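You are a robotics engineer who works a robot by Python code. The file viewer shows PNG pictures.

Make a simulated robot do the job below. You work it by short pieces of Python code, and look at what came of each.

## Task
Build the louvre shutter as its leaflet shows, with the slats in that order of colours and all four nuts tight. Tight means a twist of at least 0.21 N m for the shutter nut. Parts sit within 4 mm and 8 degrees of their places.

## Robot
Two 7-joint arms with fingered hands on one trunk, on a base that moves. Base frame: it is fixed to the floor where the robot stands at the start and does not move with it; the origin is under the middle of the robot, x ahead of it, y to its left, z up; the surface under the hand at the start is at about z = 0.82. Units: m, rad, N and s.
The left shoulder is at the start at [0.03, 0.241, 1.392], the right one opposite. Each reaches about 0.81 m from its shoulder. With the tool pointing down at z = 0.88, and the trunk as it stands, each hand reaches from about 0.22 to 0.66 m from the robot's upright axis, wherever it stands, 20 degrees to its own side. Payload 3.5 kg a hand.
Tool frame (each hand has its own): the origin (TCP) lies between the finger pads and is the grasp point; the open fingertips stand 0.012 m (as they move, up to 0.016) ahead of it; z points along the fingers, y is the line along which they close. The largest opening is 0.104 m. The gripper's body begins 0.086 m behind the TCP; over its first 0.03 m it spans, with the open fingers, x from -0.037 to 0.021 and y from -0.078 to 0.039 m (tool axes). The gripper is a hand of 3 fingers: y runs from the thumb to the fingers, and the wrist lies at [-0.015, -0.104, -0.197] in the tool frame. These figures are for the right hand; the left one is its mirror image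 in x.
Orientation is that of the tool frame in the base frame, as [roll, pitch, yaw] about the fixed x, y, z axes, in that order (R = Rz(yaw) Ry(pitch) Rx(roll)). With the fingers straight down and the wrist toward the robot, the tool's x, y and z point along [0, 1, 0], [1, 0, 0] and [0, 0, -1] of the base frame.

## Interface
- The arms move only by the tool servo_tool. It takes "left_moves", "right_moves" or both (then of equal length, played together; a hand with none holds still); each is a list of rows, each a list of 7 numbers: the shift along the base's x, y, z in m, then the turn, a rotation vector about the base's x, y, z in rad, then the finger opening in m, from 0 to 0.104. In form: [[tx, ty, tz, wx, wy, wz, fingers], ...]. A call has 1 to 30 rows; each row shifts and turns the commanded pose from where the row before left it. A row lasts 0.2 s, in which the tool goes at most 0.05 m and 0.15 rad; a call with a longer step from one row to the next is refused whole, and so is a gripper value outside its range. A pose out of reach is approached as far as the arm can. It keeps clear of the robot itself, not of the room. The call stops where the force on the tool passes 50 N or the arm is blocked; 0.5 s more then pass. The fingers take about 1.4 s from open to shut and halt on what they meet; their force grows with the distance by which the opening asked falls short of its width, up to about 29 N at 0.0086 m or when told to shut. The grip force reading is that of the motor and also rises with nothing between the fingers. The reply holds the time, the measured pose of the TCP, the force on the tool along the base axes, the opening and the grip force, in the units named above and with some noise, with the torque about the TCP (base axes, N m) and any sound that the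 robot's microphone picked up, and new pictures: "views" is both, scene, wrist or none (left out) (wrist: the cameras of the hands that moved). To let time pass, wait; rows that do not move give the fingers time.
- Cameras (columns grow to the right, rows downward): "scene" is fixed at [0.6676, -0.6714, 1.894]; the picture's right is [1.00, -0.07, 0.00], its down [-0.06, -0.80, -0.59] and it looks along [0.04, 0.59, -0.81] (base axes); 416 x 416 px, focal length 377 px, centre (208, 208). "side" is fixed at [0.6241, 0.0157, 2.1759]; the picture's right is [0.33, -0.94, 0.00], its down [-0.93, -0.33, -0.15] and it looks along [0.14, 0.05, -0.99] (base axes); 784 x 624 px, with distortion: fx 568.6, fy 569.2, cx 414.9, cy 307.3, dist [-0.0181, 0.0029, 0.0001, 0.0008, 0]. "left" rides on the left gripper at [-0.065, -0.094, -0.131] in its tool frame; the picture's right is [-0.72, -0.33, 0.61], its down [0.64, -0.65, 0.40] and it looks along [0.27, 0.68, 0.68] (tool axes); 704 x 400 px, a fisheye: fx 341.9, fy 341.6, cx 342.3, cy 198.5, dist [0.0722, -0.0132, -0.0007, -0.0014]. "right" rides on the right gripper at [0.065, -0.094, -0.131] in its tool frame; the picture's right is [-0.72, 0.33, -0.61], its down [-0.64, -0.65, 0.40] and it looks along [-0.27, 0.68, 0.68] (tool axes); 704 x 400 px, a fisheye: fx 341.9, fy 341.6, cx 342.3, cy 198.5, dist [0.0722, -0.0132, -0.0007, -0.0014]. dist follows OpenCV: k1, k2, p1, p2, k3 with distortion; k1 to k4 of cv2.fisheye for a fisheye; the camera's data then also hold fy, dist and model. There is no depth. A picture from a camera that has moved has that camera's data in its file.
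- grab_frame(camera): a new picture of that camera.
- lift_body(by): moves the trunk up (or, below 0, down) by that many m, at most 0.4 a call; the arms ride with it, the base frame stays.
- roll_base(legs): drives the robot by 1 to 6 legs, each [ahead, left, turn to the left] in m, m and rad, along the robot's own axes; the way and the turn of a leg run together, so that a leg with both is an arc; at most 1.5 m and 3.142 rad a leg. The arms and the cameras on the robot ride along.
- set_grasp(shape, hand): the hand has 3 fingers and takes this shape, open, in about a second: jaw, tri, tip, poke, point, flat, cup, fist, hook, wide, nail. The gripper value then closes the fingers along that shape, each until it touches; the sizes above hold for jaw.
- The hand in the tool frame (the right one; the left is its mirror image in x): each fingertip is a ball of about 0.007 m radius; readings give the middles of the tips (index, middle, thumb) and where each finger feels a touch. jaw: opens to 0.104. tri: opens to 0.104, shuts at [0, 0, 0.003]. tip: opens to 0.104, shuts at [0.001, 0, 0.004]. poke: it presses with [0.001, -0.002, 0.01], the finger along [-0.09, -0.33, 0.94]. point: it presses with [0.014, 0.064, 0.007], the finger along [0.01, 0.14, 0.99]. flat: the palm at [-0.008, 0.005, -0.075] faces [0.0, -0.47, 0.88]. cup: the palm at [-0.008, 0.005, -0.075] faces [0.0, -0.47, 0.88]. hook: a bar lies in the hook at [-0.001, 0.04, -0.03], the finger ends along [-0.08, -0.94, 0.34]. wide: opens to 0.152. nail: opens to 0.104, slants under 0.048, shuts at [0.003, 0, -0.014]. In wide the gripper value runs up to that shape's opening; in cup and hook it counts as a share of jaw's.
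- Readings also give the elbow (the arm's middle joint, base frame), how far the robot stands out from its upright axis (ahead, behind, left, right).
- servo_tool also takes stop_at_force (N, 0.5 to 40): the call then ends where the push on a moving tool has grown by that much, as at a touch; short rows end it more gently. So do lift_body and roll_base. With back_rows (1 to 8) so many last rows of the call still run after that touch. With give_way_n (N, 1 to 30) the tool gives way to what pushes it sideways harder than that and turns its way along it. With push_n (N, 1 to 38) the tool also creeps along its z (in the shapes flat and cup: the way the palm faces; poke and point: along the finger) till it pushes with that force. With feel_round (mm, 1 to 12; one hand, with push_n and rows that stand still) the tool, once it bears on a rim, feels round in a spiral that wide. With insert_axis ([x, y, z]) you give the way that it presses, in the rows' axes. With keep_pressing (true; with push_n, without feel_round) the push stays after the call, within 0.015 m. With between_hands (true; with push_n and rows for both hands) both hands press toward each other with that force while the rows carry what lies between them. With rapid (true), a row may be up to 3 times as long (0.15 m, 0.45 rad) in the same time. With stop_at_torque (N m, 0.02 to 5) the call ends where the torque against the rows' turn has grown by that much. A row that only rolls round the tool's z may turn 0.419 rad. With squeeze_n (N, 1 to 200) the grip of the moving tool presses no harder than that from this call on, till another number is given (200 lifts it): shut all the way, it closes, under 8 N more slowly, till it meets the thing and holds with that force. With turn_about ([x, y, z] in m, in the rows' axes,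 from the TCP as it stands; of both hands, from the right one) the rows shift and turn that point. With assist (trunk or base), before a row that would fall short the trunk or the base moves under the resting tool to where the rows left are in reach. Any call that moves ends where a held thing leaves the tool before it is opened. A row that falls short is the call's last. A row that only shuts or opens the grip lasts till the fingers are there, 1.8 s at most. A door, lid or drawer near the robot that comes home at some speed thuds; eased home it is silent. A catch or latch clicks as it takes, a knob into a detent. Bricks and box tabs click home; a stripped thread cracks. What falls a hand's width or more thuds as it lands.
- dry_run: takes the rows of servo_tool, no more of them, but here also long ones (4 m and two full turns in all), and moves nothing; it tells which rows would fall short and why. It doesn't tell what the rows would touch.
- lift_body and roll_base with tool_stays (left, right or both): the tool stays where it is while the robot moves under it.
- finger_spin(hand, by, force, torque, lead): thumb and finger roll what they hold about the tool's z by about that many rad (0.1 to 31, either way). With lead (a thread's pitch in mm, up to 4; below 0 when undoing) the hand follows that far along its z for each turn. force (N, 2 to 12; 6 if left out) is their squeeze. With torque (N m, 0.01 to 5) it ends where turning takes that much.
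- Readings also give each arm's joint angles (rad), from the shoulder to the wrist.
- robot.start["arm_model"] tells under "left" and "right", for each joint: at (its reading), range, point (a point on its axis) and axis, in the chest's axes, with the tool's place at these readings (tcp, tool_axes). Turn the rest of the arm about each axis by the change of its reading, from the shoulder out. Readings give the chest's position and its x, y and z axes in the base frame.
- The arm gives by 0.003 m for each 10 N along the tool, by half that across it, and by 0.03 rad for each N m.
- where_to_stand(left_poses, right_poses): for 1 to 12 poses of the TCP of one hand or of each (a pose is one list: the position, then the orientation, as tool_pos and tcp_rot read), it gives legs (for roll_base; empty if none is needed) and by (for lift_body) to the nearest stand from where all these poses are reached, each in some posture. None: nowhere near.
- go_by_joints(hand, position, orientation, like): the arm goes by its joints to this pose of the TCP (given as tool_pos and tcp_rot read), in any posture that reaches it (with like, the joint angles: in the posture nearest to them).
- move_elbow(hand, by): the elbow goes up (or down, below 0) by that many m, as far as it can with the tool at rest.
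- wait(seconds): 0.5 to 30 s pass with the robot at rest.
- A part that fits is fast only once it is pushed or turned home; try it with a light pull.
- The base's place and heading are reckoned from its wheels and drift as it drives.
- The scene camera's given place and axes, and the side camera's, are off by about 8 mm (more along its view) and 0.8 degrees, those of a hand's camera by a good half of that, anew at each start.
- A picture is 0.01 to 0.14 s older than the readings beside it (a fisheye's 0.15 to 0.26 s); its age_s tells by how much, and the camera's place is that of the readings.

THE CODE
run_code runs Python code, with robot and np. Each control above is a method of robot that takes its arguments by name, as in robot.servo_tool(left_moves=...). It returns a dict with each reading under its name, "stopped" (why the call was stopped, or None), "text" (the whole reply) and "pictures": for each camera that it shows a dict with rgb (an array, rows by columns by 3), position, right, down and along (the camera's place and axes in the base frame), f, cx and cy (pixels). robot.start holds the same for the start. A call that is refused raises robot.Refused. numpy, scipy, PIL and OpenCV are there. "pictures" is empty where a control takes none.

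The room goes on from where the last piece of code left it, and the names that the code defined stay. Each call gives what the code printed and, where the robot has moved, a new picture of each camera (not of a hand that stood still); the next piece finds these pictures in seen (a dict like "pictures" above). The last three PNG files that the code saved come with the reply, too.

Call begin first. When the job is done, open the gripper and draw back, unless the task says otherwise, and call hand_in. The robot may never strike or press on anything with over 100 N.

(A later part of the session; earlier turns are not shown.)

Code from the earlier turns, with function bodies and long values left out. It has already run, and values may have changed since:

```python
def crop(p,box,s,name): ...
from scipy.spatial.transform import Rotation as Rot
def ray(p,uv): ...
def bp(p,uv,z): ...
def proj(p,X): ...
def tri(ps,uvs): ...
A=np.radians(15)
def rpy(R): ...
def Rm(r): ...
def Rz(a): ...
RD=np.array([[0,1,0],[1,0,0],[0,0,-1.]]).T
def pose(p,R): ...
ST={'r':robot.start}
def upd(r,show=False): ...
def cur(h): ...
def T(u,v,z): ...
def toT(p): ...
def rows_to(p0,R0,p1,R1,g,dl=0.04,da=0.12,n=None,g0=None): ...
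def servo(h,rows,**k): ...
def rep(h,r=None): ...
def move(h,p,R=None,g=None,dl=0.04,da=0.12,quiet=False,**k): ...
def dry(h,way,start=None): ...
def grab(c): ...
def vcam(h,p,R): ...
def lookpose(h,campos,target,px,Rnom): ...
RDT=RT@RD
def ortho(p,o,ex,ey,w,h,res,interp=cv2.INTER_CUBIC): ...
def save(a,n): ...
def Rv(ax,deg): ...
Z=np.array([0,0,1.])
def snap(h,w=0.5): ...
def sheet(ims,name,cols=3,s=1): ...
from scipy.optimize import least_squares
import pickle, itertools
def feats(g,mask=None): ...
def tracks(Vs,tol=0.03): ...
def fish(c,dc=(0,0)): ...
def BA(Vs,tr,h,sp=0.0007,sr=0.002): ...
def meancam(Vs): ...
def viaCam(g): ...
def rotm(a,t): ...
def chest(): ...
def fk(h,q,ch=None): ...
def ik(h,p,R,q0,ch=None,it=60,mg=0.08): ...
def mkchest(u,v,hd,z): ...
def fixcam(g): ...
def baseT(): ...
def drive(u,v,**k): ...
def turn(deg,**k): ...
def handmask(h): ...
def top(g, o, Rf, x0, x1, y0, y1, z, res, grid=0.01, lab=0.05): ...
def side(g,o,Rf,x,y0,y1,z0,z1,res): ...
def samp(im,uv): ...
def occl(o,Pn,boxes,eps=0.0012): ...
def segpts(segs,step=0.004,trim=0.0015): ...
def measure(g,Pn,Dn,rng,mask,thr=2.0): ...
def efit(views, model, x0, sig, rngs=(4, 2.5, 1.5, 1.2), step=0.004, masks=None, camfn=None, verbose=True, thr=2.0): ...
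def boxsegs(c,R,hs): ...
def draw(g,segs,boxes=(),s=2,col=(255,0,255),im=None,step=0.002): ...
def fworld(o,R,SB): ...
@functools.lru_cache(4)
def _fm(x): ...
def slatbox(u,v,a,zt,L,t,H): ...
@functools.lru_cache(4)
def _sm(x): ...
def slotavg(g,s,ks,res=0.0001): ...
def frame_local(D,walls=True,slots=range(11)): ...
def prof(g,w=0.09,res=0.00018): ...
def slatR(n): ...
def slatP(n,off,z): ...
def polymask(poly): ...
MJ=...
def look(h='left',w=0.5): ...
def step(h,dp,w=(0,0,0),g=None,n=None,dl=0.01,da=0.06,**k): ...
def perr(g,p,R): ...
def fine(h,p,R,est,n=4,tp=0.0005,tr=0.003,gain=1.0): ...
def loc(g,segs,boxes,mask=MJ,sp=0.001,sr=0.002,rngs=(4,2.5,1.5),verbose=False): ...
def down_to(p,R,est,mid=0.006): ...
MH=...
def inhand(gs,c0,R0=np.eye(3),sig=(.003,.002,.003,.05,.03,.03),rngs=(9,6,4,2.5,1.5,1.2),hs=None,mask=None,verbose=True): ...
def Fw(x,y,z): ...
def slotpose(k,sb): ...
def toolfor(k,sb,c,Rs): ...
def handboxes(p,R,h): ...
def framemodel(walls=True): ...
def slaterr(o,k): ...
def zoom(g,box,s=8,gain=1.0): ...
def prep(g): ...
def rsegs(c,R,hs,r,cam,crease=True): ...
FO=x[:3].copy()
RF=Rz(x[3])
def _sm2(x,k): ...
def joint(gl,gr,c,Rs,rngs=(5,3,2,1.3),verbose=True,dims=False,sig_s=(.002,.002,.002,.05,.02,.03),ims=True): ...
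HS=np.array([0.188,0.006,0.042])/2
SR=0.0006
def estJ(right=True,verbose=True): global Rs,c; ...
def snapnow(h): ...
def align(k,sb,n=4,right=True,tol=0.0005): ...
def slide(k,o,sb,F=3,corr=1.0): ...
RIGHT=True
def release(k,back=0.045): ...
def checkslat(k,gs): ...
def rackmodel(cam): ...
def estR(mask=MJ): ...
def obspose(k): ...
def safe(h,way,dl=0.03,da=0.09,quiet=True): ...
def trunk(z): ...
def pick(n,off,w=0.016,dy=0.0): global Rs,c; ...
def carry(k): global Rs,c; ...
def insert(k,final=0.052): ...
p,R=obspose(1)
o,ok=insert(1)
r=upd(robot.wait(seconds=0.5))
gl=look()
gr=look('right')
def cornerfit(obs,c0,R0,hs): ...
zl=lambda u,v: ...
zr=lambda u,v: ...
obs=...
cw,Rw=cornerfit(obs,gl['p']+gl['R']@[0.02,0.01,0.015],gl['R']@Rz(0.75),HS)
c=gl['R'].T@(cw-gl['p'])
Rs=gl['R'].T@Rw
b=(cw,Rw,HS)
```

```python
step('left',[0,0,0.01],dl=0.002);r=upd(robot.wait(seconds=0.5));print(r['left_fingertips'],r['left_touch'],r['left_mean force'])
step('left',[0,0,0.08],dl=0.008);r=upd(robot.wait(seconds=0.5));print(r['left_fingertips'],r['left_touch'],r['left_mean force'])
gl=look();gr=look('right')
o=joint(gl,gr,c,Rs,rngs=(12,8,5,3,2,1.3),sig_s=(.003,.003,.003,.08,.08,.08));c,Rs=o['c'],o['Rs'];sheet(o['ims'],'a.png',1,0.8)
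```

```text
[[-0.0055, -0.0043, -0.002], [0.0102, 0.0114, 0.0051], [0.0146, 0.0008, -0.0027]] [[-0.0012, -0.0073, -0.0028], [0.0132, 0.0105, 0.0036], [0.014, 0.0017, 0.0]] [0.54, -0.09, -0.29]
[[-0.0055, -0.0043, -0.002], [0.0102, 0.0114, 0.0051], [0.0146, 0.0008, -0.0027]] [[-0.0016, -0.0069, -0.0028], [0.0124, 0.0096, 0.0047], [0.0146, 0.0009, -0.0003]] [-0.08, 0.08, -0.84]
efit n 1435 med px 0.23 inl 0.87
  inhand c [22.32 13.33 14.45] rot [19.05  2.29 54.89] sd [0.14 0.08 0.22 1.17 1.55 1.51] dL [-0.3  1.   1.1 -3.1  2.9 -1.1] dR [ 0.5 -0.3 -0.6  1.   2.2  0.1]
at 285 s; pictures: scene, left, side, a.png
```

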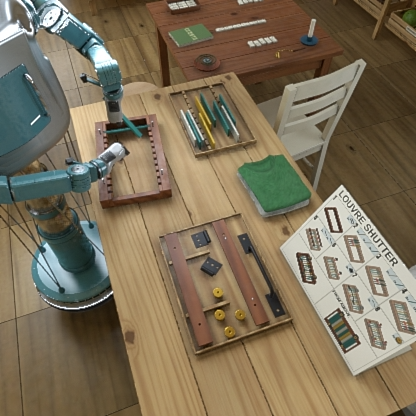

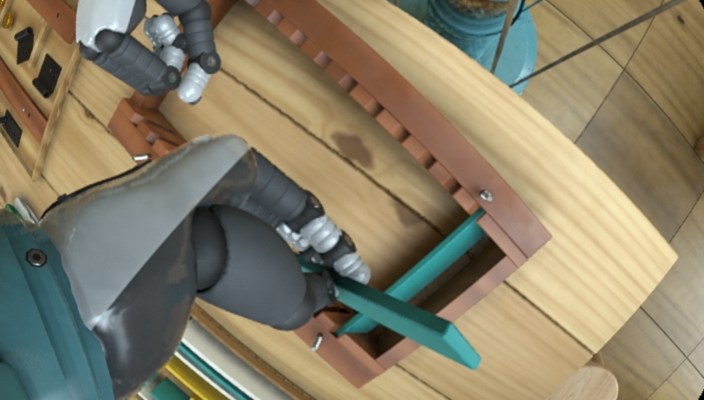

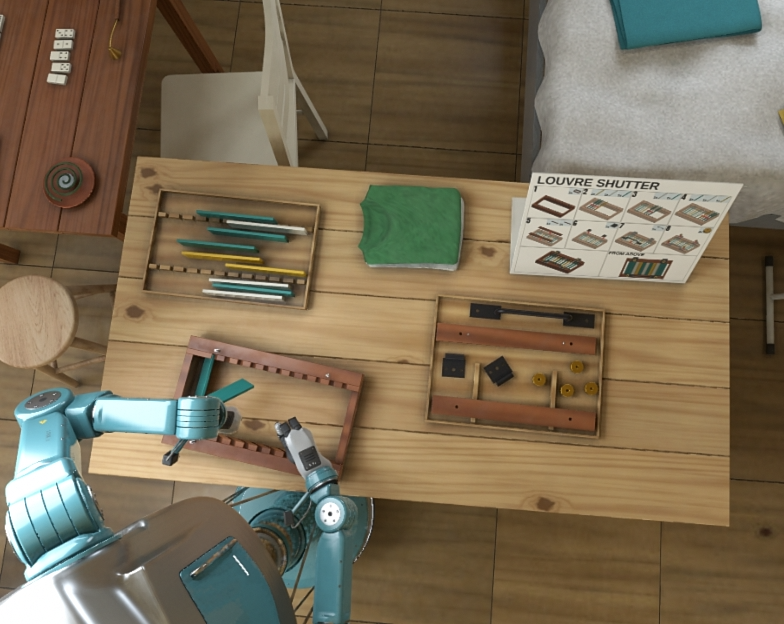

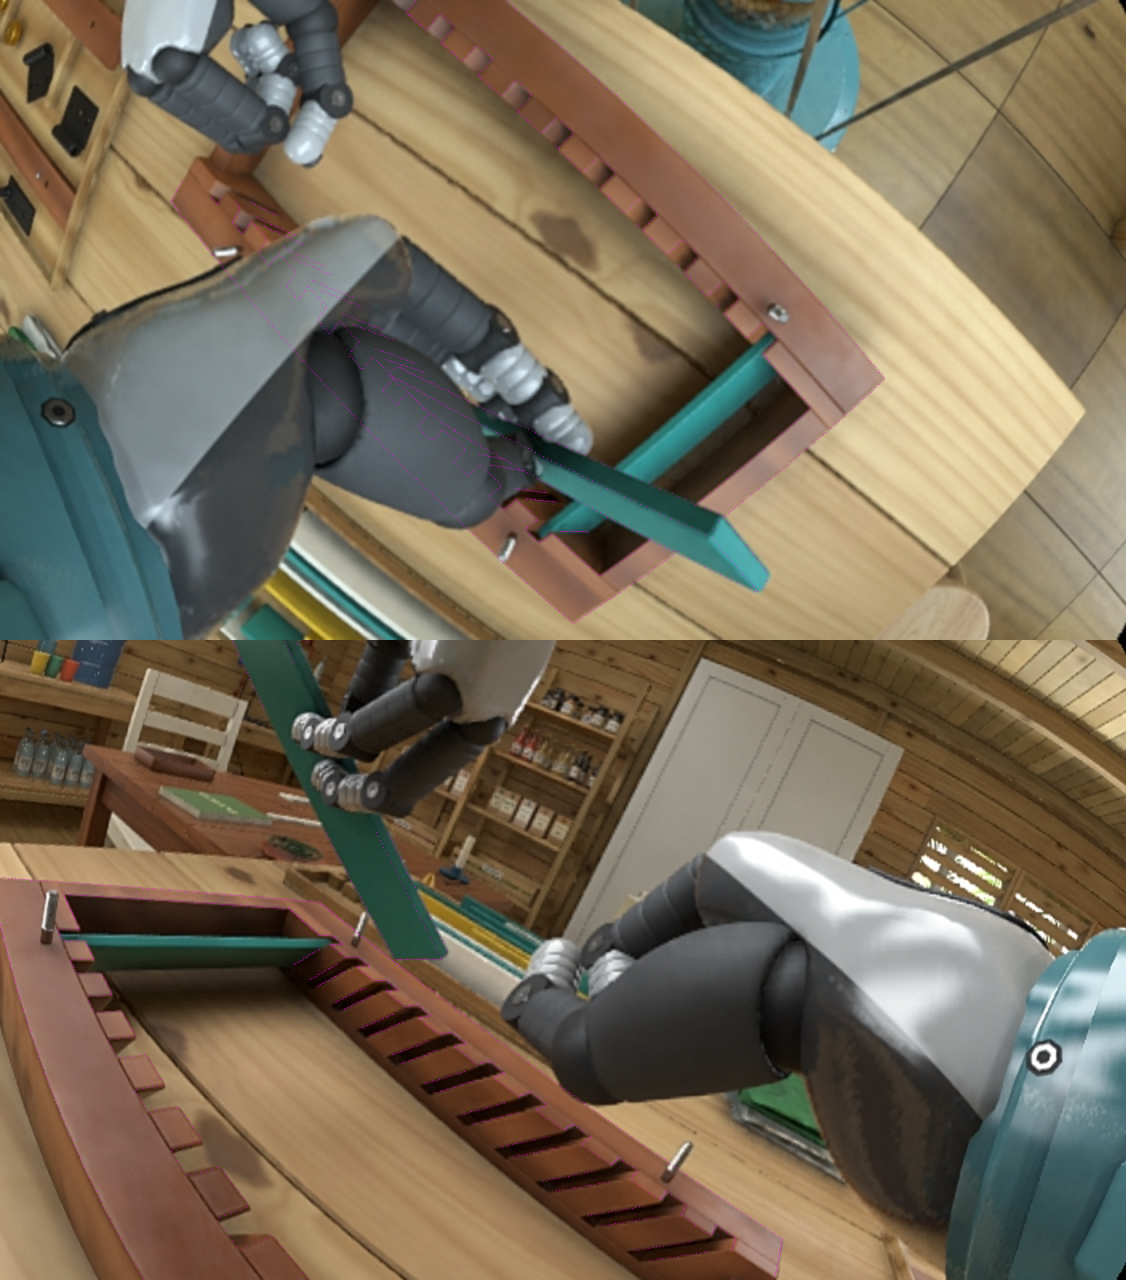

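```python
Rp=Rv(Z,-50)@RDT
p,R=cur('left')
safe('left',[(p+[0.04,0.0,0.03],R),(T(0.74,0.22,1.02),Rp),(T(0.77,0.0,1.0),Rp)],dl=0.02,da=0.06)
low=max((c+Rs@(np.array(s)*HS))[2] for s in itertools.product((-1,1),repeat=3));print(low)
r=upd(robot.wait(seconds=0.5));print(r['left_fingertips'],r['left_touch'])
safe('left',[(T(0.77,-0.01,0.82+low+0.015),Rp)],dl=0.012)
for sq in (18,12,8):
    r=servo('left',[[0,0,0,0,0,0,0.0]]*3,squeeze_n=sq);r=upd(robot.wait(seconds=1.5));print(sq,r['left_finger_force'],r['left_fingertips'],r.get('left_touch'))
```

```text
0.04585083877697513
[[-0.0051, -0.0043, -0.0007], [0.0102, 0.0114, 0.0051], [0.0147, 0.0006, -0.0022]] [[-0.0008, -0.0069, -0.0036], [0.0118, 0.0097, 0.004], [0.0135, 0.0006, 0.0]]
18 17.5 [[-0.0031, -0.0023, 0.0002], [0.0106, 0.0111, 0.0047], [0.0129, -0.0011, -0.001]] [[-0.0007, -0.0039, -0.001], [0.0112, 0.0091, 0.0047], [0.0121, 0.0002, -0.0015]]
12 11.9 [[-0.0054, 0.0008, 0.0011], [0.0106, 0.0111, 0.0047], [0.0106, -0.0036, -0.0007]] [[-0.0018, -0.0025, 0.0007], [0.0117, 0.0081, 0.0053], [0.0085, -0.0013, 0.0013]]
8 7.6 [[-0.0039, 0.0023, 0.0025], [0.0118, 0.0113, 0.0051], [0.0108, -0.0049, 0.0009]] [[-0.0031, -0.0023, 0.001], [0.0123, 0.0082, 0.0052], [0.0088, -0.0029, 0.0013]]
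at 303 s; pictures: scene, left, side
```

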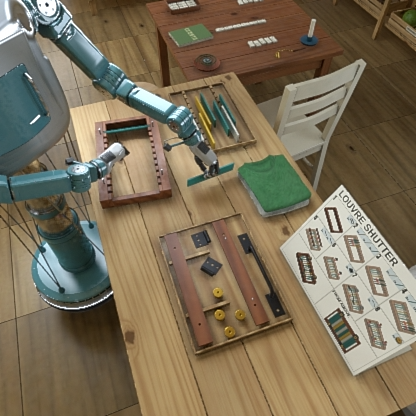

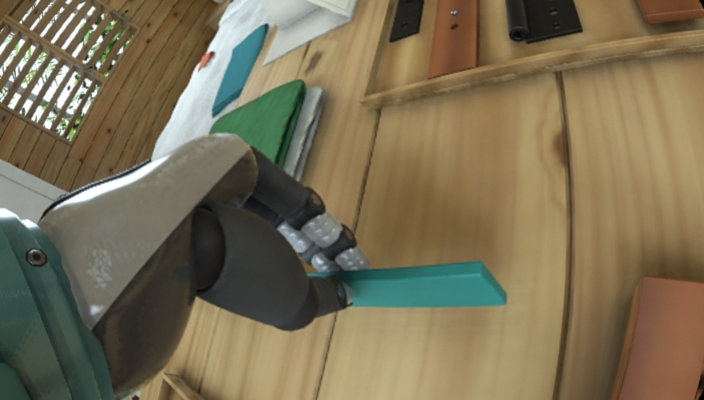

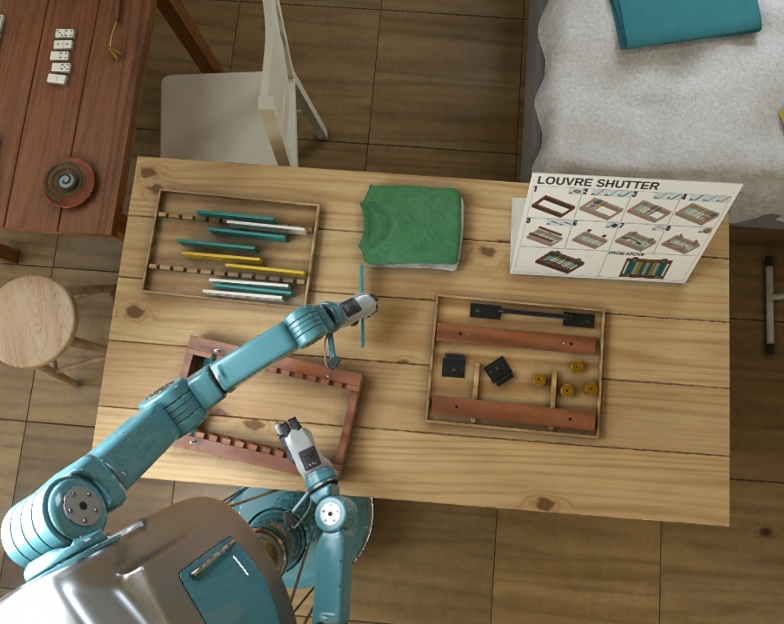

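```python
for sq in (5,3,2):
    r=servo('left',[[0,0,0,0,0,0,0.0]]*3,squeeze_n=sq);r=upd(robot.wait(seconds=2));print(sq,r['left_finger_force'],r['left_fingertips'],r.get('left_touch'))
```

```text
5 5.0 [[-0.0049, 0.0036, 0.0033], [0.0112, 0.0102, 0.0044], [0.0058, -0.007, 0.0029]] [[-0.0031, 0.0, 0.0024], [0.0131, 0.0056, 0.0043], [0.0051, -0.0042, 0.0024]]
3 3.4 [[-0.0063, 0.0063, 0.0027], [0.0111, 0.01, 0.0047], [0.0031, -0.0083, 0.0031]] [[-0.0049, 0.0008, 0.0031], [0.0122, 0.0056, 0.0039], [0.0021, -0.0045, 0.0023]]
2 1.6 [[-0.0053, 0.0076, 0.0035], [0.0103, 0.009, 0.0053], [0.0029, -0.0072, 0.0035]] [[-0.0055, 0.0021, 0.0029], [0.012, 0.0044, 0.0039], [0.0014, -0.0039, 0.003]]
at 312 s; pictures: scene, side
```

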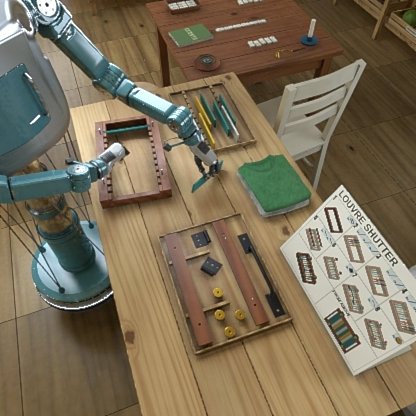

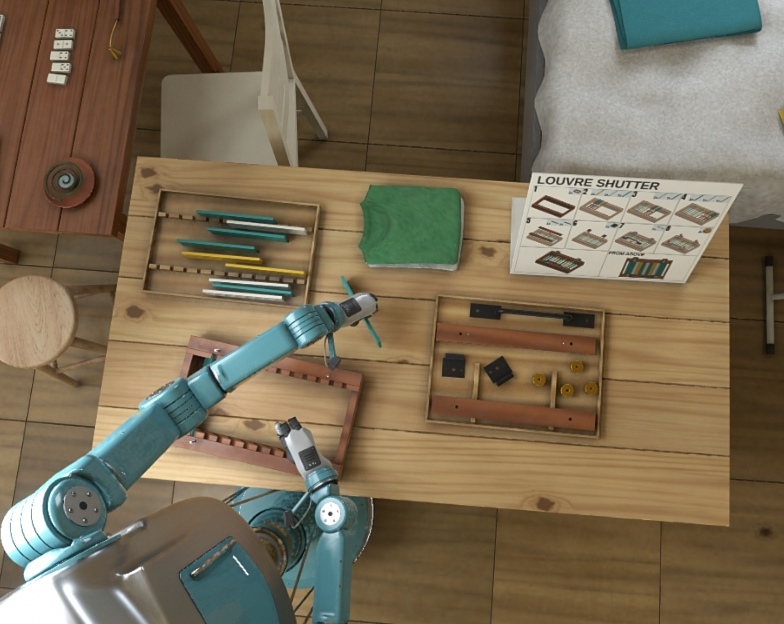

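```python
def inhand_any(g,c0,yaws=range(-10,31,5),mask=None):
    best=None
    for y in yaws:
        R0=Rz(np.radians(y));cc=R0@c0
        cc,RR,im=inhand([g],cc,R0,verbose=False,mask=mask);s=score(g,cc,RR,mask)
        if best is None or s>best[0]: best=(s,cc,RR,im)
    print('  inhand score %.2f'%best[0],(best[1]*1000).round(1),np.degrees(Rot.from_matrix(best[2]).as_rotvec()).round(1));return best
def score(g,cc,RR,mask=None):
    v=dict(vcam(g['hand'],np.zeros(3),np.eye(3)),rgb=g['rgb']);b=(cc,RR,HS);segs=np.array(rsegs(*b,SR,v['position']));i,t=segpts(segs,0.003)
    Pn=segs[i,0]+t[:,None]*(segs[i,1]-segs[i,0]);D=segs[i,1]-segs[i,0];D/=np.linalg.norm(D,axis=1,keepdims=True)
    mk=MH if mask is None else mask;uv0=proj(v,Pn);vis=~occl(v['position'],Pn,[(cc,RR,HS-0.0002)])&(uv0[:,0]>4)&(uv0[:,0]<699)&(uv0[:,1]>4)&(uv0[:,1]<395)
    vis[vis]&=mk[uv0[vis,1].astype(int),uv0[vis,0].astype(int)]>0
    ok,uv,n,w=measure(v,Pn,D,1.5,mk,4.0);good=ok&vis&(np.abs(((uv-uv0)*n).sum(1))<0.9)
    return good.sum()/max(vis.sum(),1)
g=look();s,c,Rs,im=inhand_any(g,np.array([0.019,0,0.0148]));save(im,'a.png')
```

```text
inhand score 0.52 [16.4 -8.   7.7] [ 3.7 -3.6  1.8]
at 312 s; pictures: scene, side, a.png
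```

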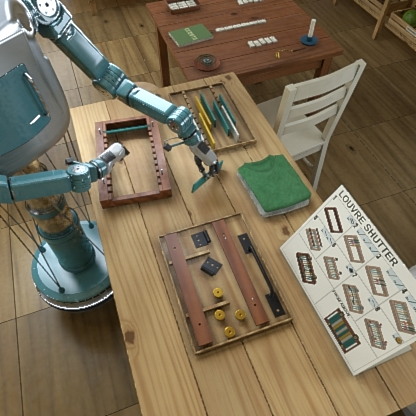

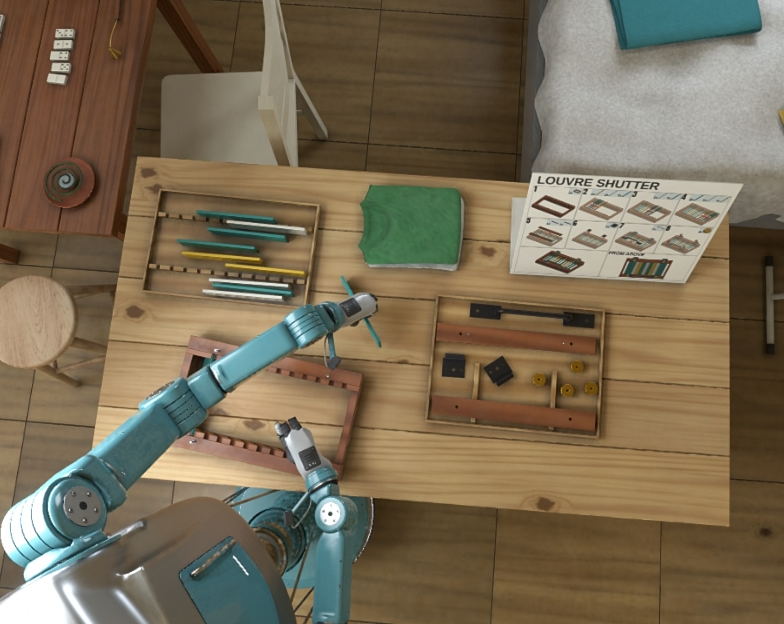

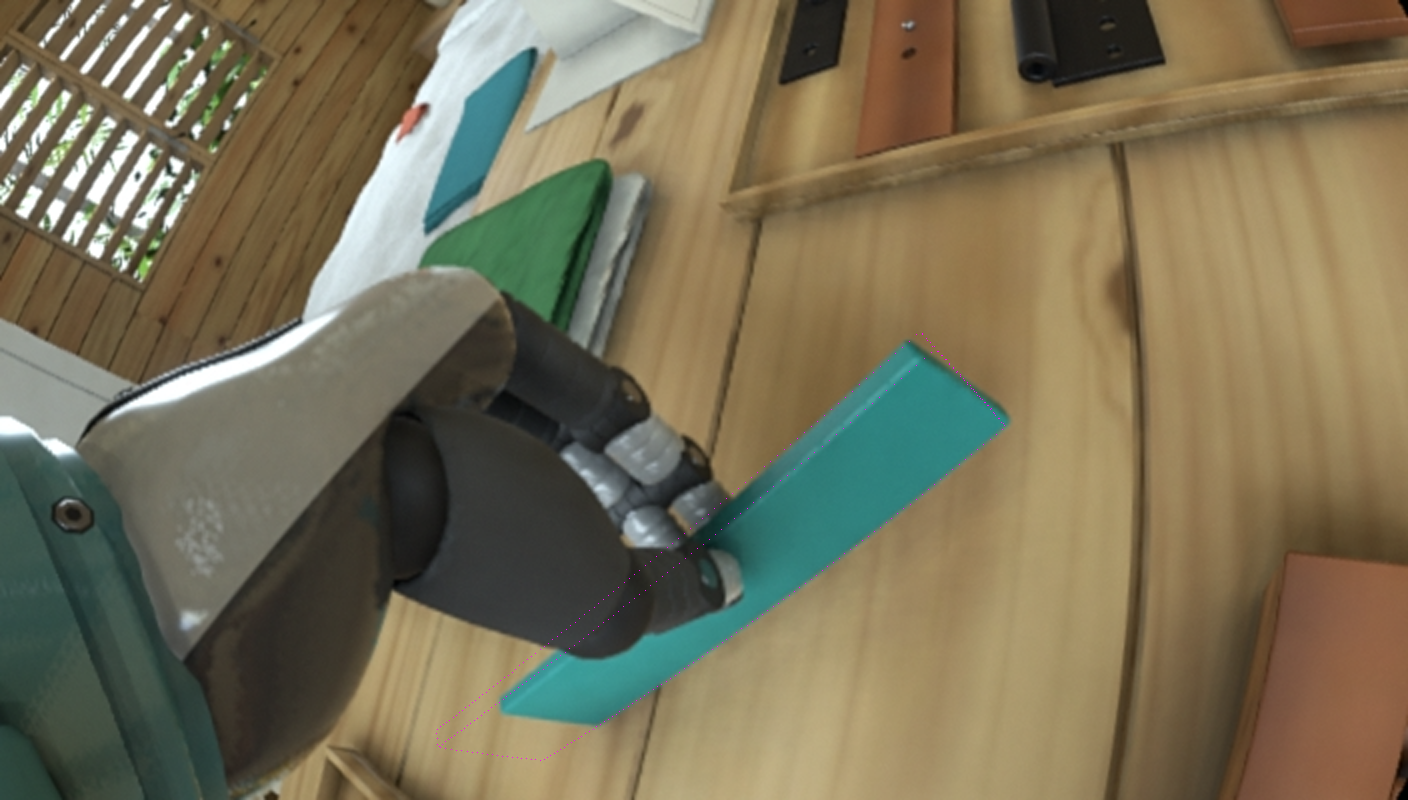

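```python
v=dict(vcam('left',np.zeros(3),np.eye(3)),rgb=g['rgb'])
h2=lambda a,b:np.array([a,b])/2-0.25
c,Rs=cornerfit([(v,(-1,1,-1),h2(908,338)),(v,(-1,-1,1),h2(1011,420)),(v,(1,-1,-1),h2(502,713)),(v,(1,-1,1),h2(597,726)),(v,(1,1,-1),h2(498,702))],np.array([0.019,0,0.015]),np.eye(3),HS)
c,Rs,im=inhand([g],c,Rs,rngs=(3,2,1.3));print(score(g,c,Rs));save(im,'a.png')
for s in ((-1,0,1),(1,0,1)): print(toT(g['p']+g['R']@(c+Rs@(np.array(s)*HS))))
for t in ST['r']['left_touch']: print('touch in slat',((np.array(t)-c)@Rs*1000).round(1))
```

```text
res [ 0.2  0.  -0.3 -0.  -1.1  1.1  0.7  0.   0.5 -1.2]
efit n 257 med px 0.16 inl 0.77
  inhand c [14.52 -0.16 22.62] rot deg [  5.57 -11.43   6.17] sd [0.05 0.15 0.26 2.14 2.   0.91]
0.8011695906432749
[ 0.6987 -0.052   0.8568]
[0.8509 0.0517 0.8189]
touch in slat [-24.1   3.1 -15.2]
touch in slat [ -5.3   2.4 -18.4]
touch in slat [-17.7  -4.  -15.4]
at 312 s; pictures: a.png
```

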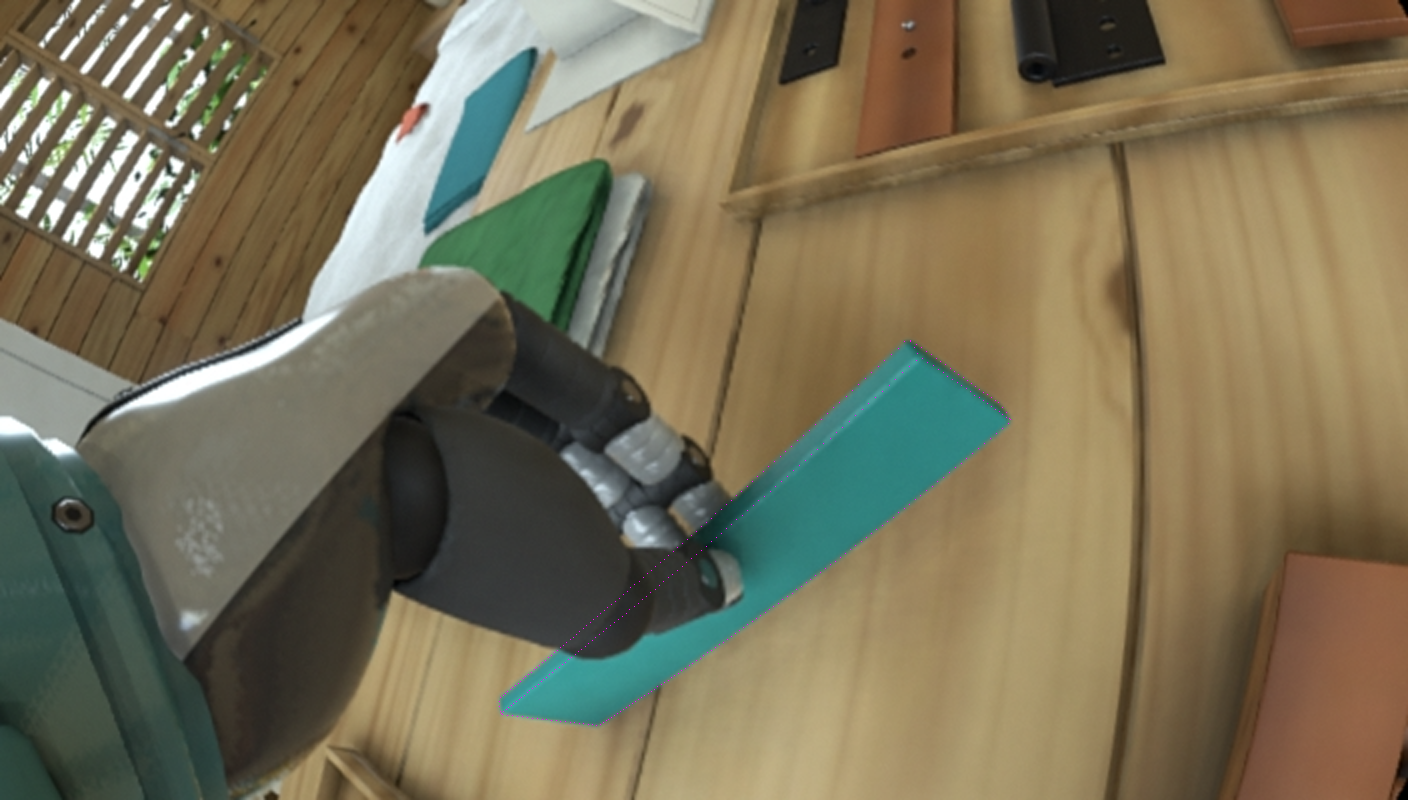

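```python
Rw=g['R']@Rs;cw=g['p']+g['R']@c;corner=cw+Rw@(np.array([1,0,1])*HS)
x=Rw[:,0].copy();x[2]=0;x/=np.linalg.norm(x);Rt=np.c_[x,np.cross(-Z,x),-Z]
ct=np.r_[corner[:2],0.8203]-Rt@(np.array([1,0,1])*HS);Rh=Rt@Rs.T;ph=ct-Rh@c
print(toT(ph),toT(g['p']),np.degrees(Rot.from_matrix(Rh@g['R'].T).as_rotvec()))
dp,w=perr(g,ph,Rh);r=step('left',dp,w,n=15,stop_at_force=2.5)
g=look();c,Rs,im=inhand([g],c,Rs);print(score(g,c,Rs),ST['r']['left_mean force'])
for s in ((-1,0,1),(1,0,1)): print(toT(g['p']+g['R']@(c+Rs@(np.array(s)*HS))))
print('lean deg',np.degrees(np.arcsin((g['R']@Rs)[2,1])));save(im,'a.png')
```

```text
[ 0.7577 -0.0117  0.8606] [ 0.7683 -0.0087  0.881 ] [  5.6018 -11.3435   0.5044]
efit n 258 med px 0.17 inl 0.77
  inhand c [14.35 -0.62 22.5 ] rot deg [  5.91 -11.92   5.63] sd [0.05 0.15 0.25 2.15 1.89 0.88]
0.7777777777777778 [0.04, -0.16, -0.56]
[ 0.6958 -0.0547  0.8212]
[0.8502 0.0525 0.8187]
lean deg -0.29659710482993956
at 316 s; pictures: scene, left, side, a.png
```

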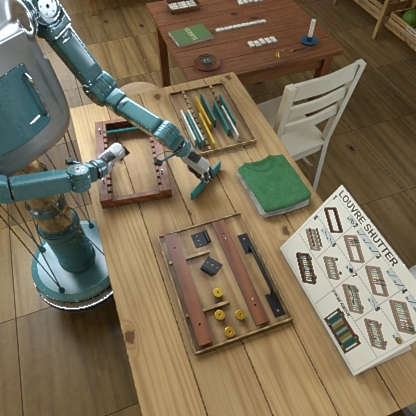

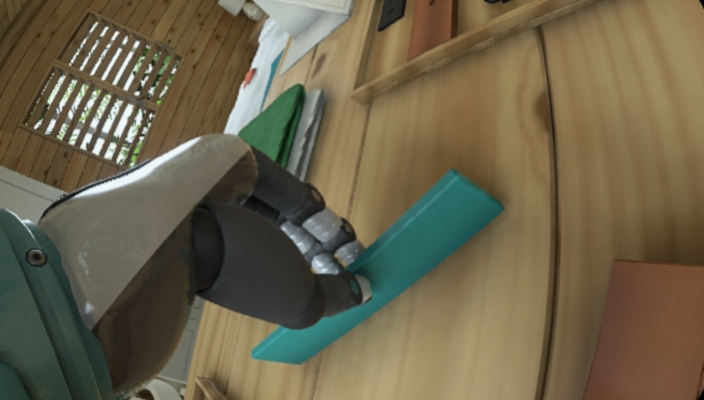

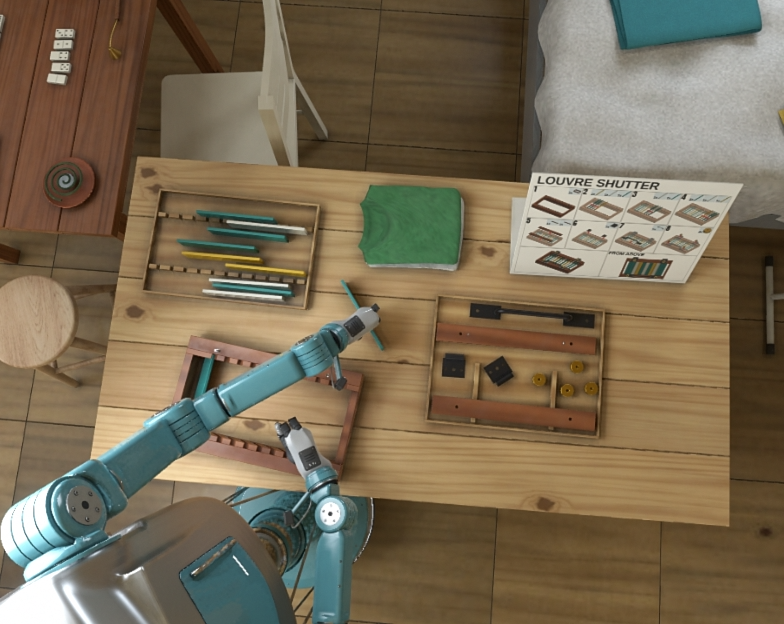

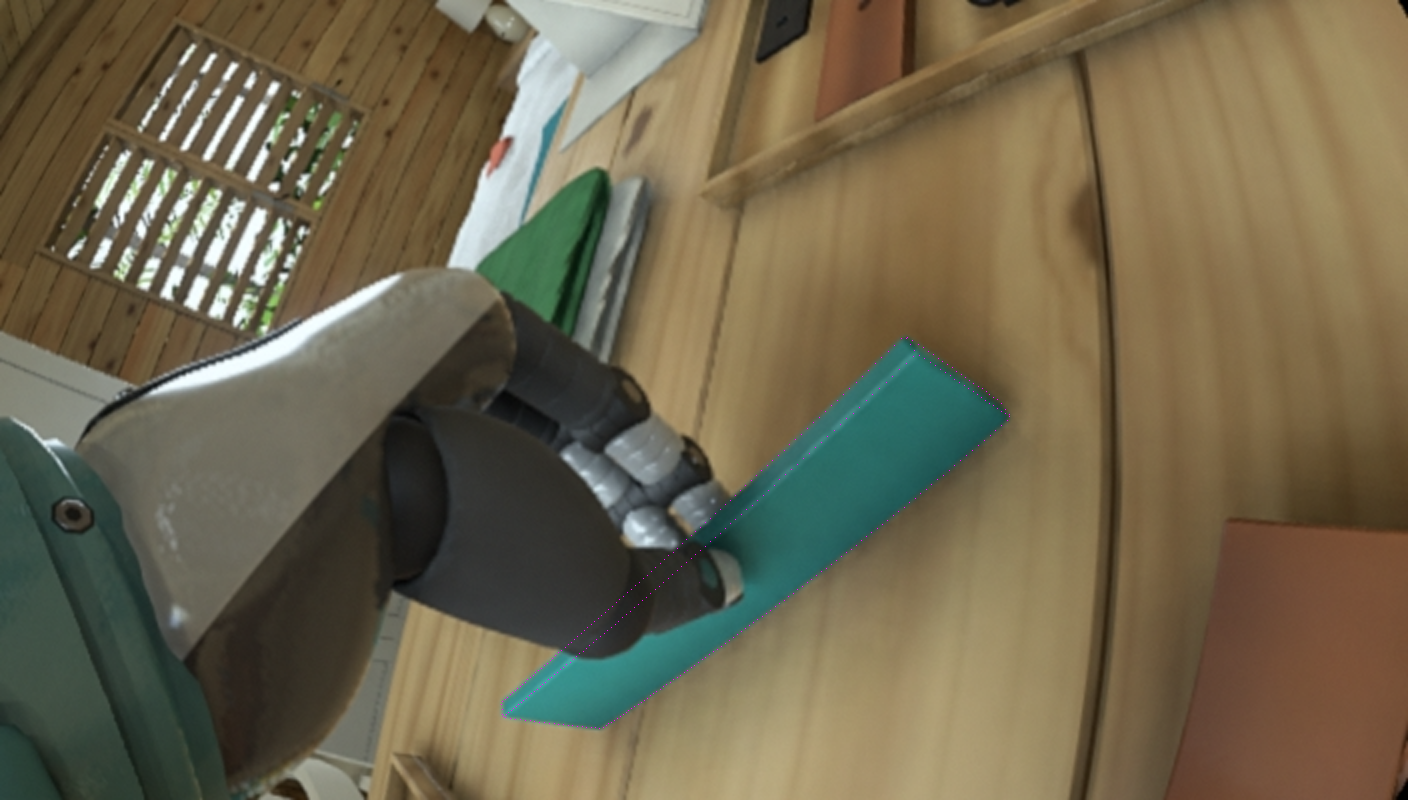

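```python
step('left',[0,0,-0.0015],n=2,stop_at_force=2.5)
servo('left',[[0,0,0,0,0,0,w] for w in (0.004,0.008,0.012,0.018)]);upd(robot.wait(seconds=0.5))
cw=g['p']+g['R']@c;xw=toT((g['R']@Rs)[:,0]);a=np.arctan2(xw[1],xw[0])-np.pi/2
step('left',[0,0,0.02],dl=0.005)
g=look()
def fitstand(g,u,v,a,zt,mask=MJ,rngs=(8,5,3,2,1.3)):
    def m(x,k):
        b=slatbox(x[0],x[1],x[2],x[3],*(2*HS));return np.array(rsegs(*b,SR,g['position'])),[(b[0],b[1],b[2]-0.0002)]
    x,sd=efit([g],m,[u,v,a,zt],[.003,.003,.03,.001],rngs=rngs,masks=[mask]);print(x);return x,draw(g,*m(x,0))
x,im=fitstand(g,*toT(cw)[:2],a,0.862);save(im,'a.png')
```

```text
efit n 119 med px 0.20 inl 0.74
[ 0.7736 -0.0014 -0.9559  0.8616]
at 321 s; pictures: scene, left, side, a.png
```

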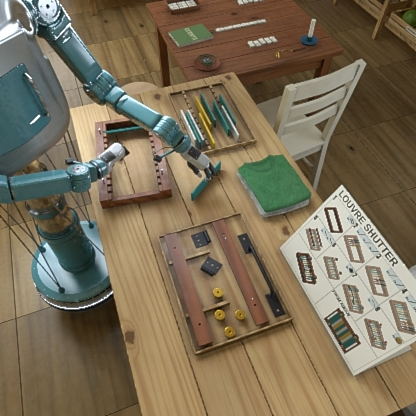

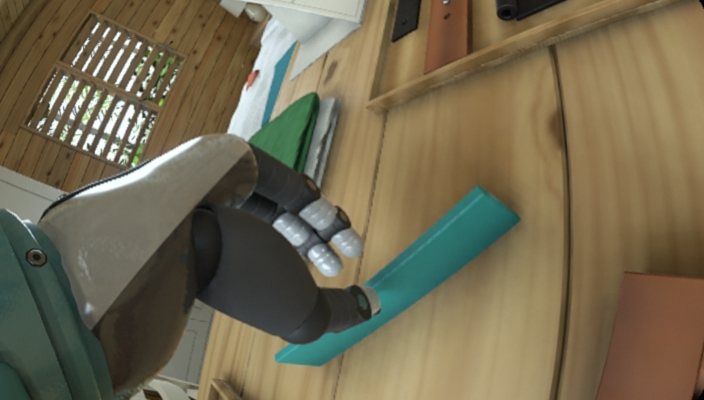

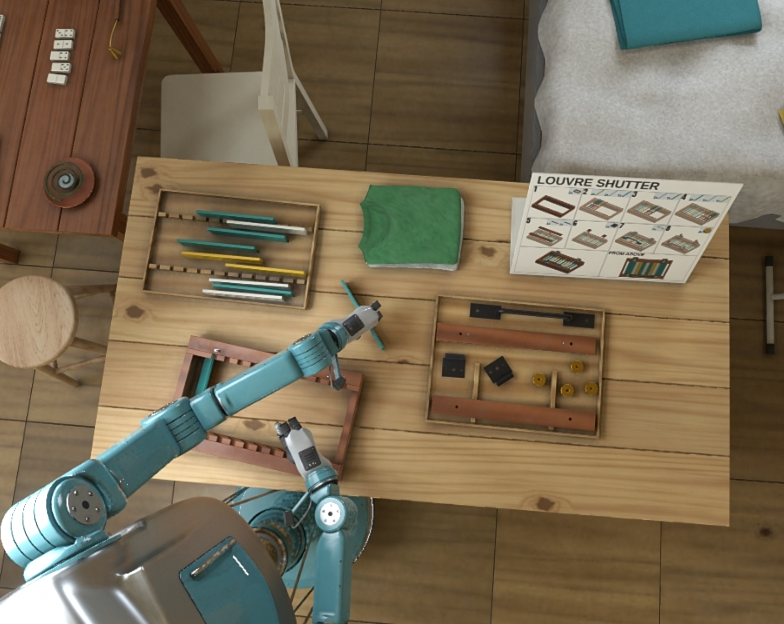

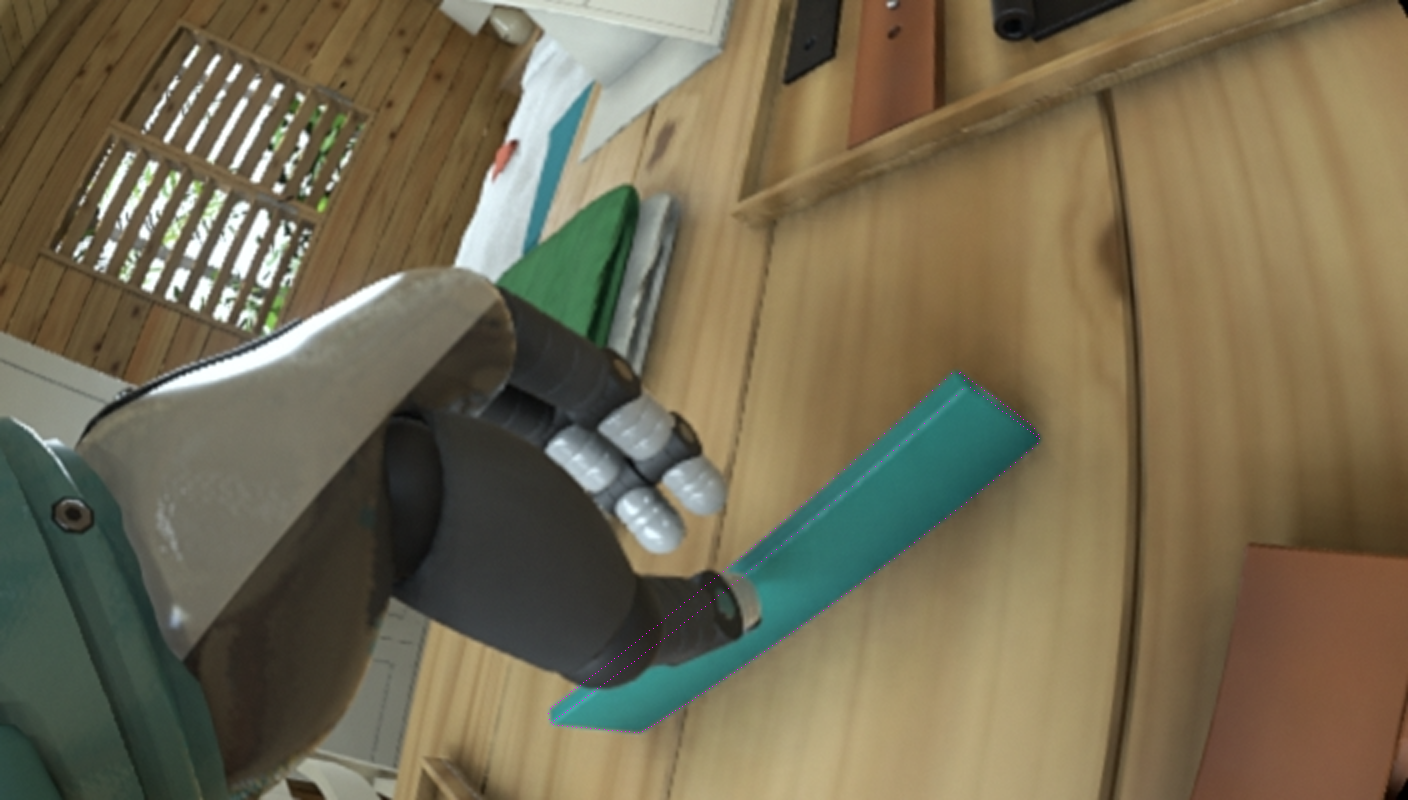

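```python
def standmodel(x,cam):
    b=slatbox(*x,*(2*HS));return np.array(rsegs(*b,SR,cam)),[(b[0],b[1],b[2]-0.0002)]
def estS(x):
    g=look();return loc(g,*standmodel(x,g['position']),mask=MJ,rngs=(5,3,1.5))
R=Rz(A+x[2])@RD;p=T(x[0],x[1],x[3]-0.007)-R[:,0]*0.001
move('left',p+[0,0,0.028],R,dl=0.01,da=0.05)
g=fine('left',p+[0,0,0.022],R,lambda:estS(x),n=3,tp=0.0008,tr=0.005)
g=down_to(p,R,lambda:estS(x))
def tips(r=None):
    r=r or ST['r'];t=np.array(r['left_fingertips']);return 'ff %.1f tips %s yaw~%.1f'%(r['left_finger_force'],(t[:,:2]*1000).round(1).tolist(),np.degrees(np.arctan2(t[1,1]-t[0,1],t[1,0]-t[0,0])))
r=servo('left',[[0,0,0,0,0,0,0.011],[0,0,0,0,0,0,0.0],[0,0,0,0,0,0,0.0]],squeeze_n=5);upd(robot.wait(seconds=1));print(tips())
step('left',[0,0,0.004],n=2)
c,Rs=np.array([0.001,0,0.014]),np.eye(3)
for sq in (5,7):
    servo('left',[[0,0,0,0,0,0,0.0]]*2,squeeze_n=sq)
    for i in range(4):
        step('left',[0.01*(-1)**i,0,0],n=1);g=look(w=2);c,Rs,im=inhand([g],c,Rs,verbose=False);print(sq,tips(),(c*1000).round(1),np.degrees(Rot.from_matrix(Rs).as_rotvec()).round(1),round(score(g,c,Rs),2))
```

```text
move left err 0.0020 0.006 left T [ 0.7732 -0.0026  0.8807] rpy [-3.14  -0.005  0.88 ] F [-0.6 -0.5  0.1] w 0.0156 ff 0.1 q [0.281, 0.412, -0.084, 1.239, 0.428, -0.841, -0.016]
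  fine 0 [ 0.27 -0.48 -5.73] [-2.2  3.6 -5.3] dx [-0.9  1.1  1.1 -0.1  0.1  0.3]
  fine 1 [-0.12  0.69 -0.5 ] [0.6 5.2 3.8] dx [ 0.4  0.8  0.1 -1.4 -1.9  0.4]
  fine 2 [-0.34 -0.43  0.54] [-3.5 -3.5  4.1] dx [-0.6  0.6  0.6 -0.9 -1.8 -0. ]
  fine 3 [1.01 0.44 0.32] [ 1.9 -7.9 -4.7] dx [-0.   0.6 -0.4  0.3 -1.1 -0.4]
  at mid [-0.08  0.33 -6.98] [-2.6  1.8  4.4]
  at end [-0.32 -0.2   0.4 ] [ 0.3  3.5 -4.9]
ff 4.8 tips [[-6.2, 8.4], [11.0, 7.5], [0.4, -11.5]] yaw~-3.0
5 ff 5.0 tips [[-6.2, 8.4], [11.6, 7.7], [-0.1, -11.4]] yaw~-2.3 [ 0.9 -0.  15.1] [ 1.8  1.5 -4.2] 0.81
5 ff 5.2 tips [[-6.2, 8.4], [11.6, 7.7], [-0.1, -11.4]] yaw~-2.3 [ 1.4 -1.  14.1] [ 0.5  0.1 -3.5] 0.78
5 ff 5.5 tips [[-6.2, 8.4], [11.6, 7.7], [-0.1, -11.4]] yaw~-2.3 [ 1.7 -1.5 13.6] [-0.2 -0.5 -3.1] 0.81
5 ff 5.5 tips [[-6.2, 8.4], [11.6, 7.7], [-0.1, -11.4]] yaw~-2.3 [ 1.7 -1.6 13.5] [-0.2 -0.5 -3.1] 0.8
7 ff 6.9 tips [[-6.2, 8.4], [10.3, 6.8], [-0.2, -10.0]] yaw~-5.5 [ 1.4 -1.1 14.5] [ 0.7  0.4 -3.5] 0.78
7 ff 7.2 tips [[-6.2, 8.4], [10.3, 6.8], [-0.2, -10.0]] yaw~-5.5 [ 1.5 -2.  13.5] [ 0.9 -0.3 -3.5] 0.8
7 ff 6.6 tips [[-6.2, 8.4], [11.6, 6.3], [-1.0, -11.4]] yaw~-6.7 [ 0.5 -0.1 14.7] [-0.   2.3 -7.7] 0.84
7 ff 7.4 tips [[-6.2, 8.4], [11.6, 6.3], [-0.7, -10.8]] yaw~-6.7 [ 1.2 -0.9 14. ] [-2.8  1.1 -6.6] 0.79
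at 354 s; pictures: scene, left, side
```

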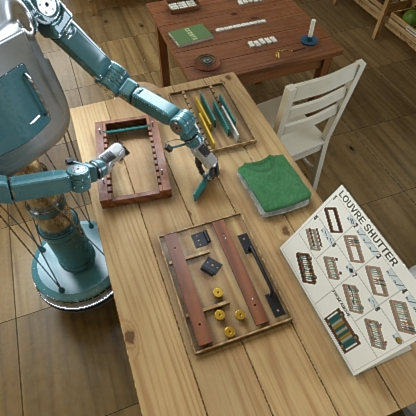

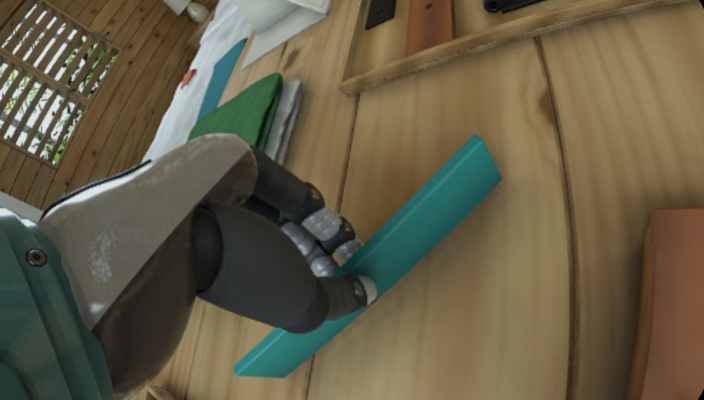

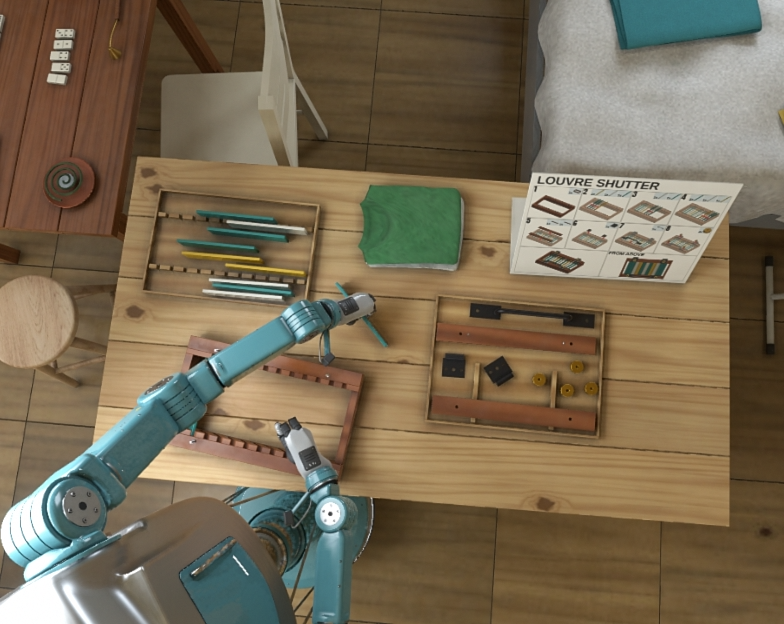

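```python
for sq in (7,4.5):
    servo('left',[[0,0,0,0,0,0,0.0]]*2,squeeze_n=sq)
    for i in range(6):
        step('left',[0,0.01*(-1)**i,0],n=1);g=look(w=3);c,Rs,im=inhand([g],c,Rs,verbose=False);print(sq,tips(),(c*1000).round(1),np.degrees(Rot.from_matrix(Rs).as_rotvec()).round(1),round(score(g,c,Rs),2))
```

```text
7 ff 6.6 tips [[-6.2, 8.4], [10.8, 5.9], [0.1, -11.2]] yaw~-8.4 [ 1.2 -1.  13.7] [-1.4  0.6 -5.4] 0.78
7 ff 7.3 tips [[-6.2, 8.4], [10.8, 5.9], [0.1, -11.2]] yaw~-8.4 [ 1.4 -1.4 13.4] [-1.8  0.2 -5.2] 0.79
7 ff 7.0 tips [[-6.2, 8.4], [10.8, 5.9], [-0.2, -9.3]] yaw~-8.4 [ 1.1 -1.2 13.5] [-0.8  0.4 -6.9] 0.79
7 ff 6.7 tips [[-6.4, 8.9], [11.0, 7.1], [1.2, -9.9]] yaw~-5.9 [ 1.3 -1.2 13.9] [ 0.6 -0.9 -3.1] 0.78
7 ff 6.7 tips [[-6.4, 8.9], [11.3, 6.2], [-1.0, -9.8]] yaw~-8.7 [ 1.3 -1.3 13.6] [-0.8  0.4 -6.8] 0.77
7 ff 7.2 tips [[-6.4, 8.9], [11.3, 6.2], [0.5, -10.3]] yaw~-8.7 [ 1.3 -1.4 13.7] [-0.   0.5 -6.7] 0.75
4.5 ff 5.1 tips [[-5.0, 9.5], [11.5, 7.2], [-0.2, -11.2]] yaw~-7.9 [ 1.6 -1.3 13.8] [-0.5 -0.9 -6.4] 0.84
4.5 ff 4.1 tips [[-5.0, 9.5], [11.5, 7.2], [-0.2, -11.2]] yaw~-7.9 [ 1.5 -1.1 14. ] [-0.3 -0.7 -6.5] 0.92
4.5 ff 4.8 tips [[-5.0, 9.5], [11.5, 7.2], [-0.2, -11.2]] yaw~-7.9 [ 1.6 -1.4 13.7] [-0.7 -1.1 -6.3] 0.85
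4.5 ff 4.7 tips [[-5.0, 9.5], [11.5, 7.2], [-0.2, -11.2]] yaw~-7.9 [ 1.6 -1.4 13.8] [-0.6 -1.1 -6.4] 0.81
4.5 ff 4.9 tips [[-5.0, 9.5], [11.5, 7.2], [-0.2, -11.2]] yaw~-7.9 [ 1.6 -1.4 13.7] [-0.7 -1.1 -6.3] 0.8
4.5 ff 4.5 tips [[-5.0, 9.5], [11.5, 7.2], [-0.2, -11.2]] yaw~-7.9 [ 1.7 -1.5 13.6] [-0.8 -1.2 -6.3] 0.81
at 399 s; pictures: scene, side
```

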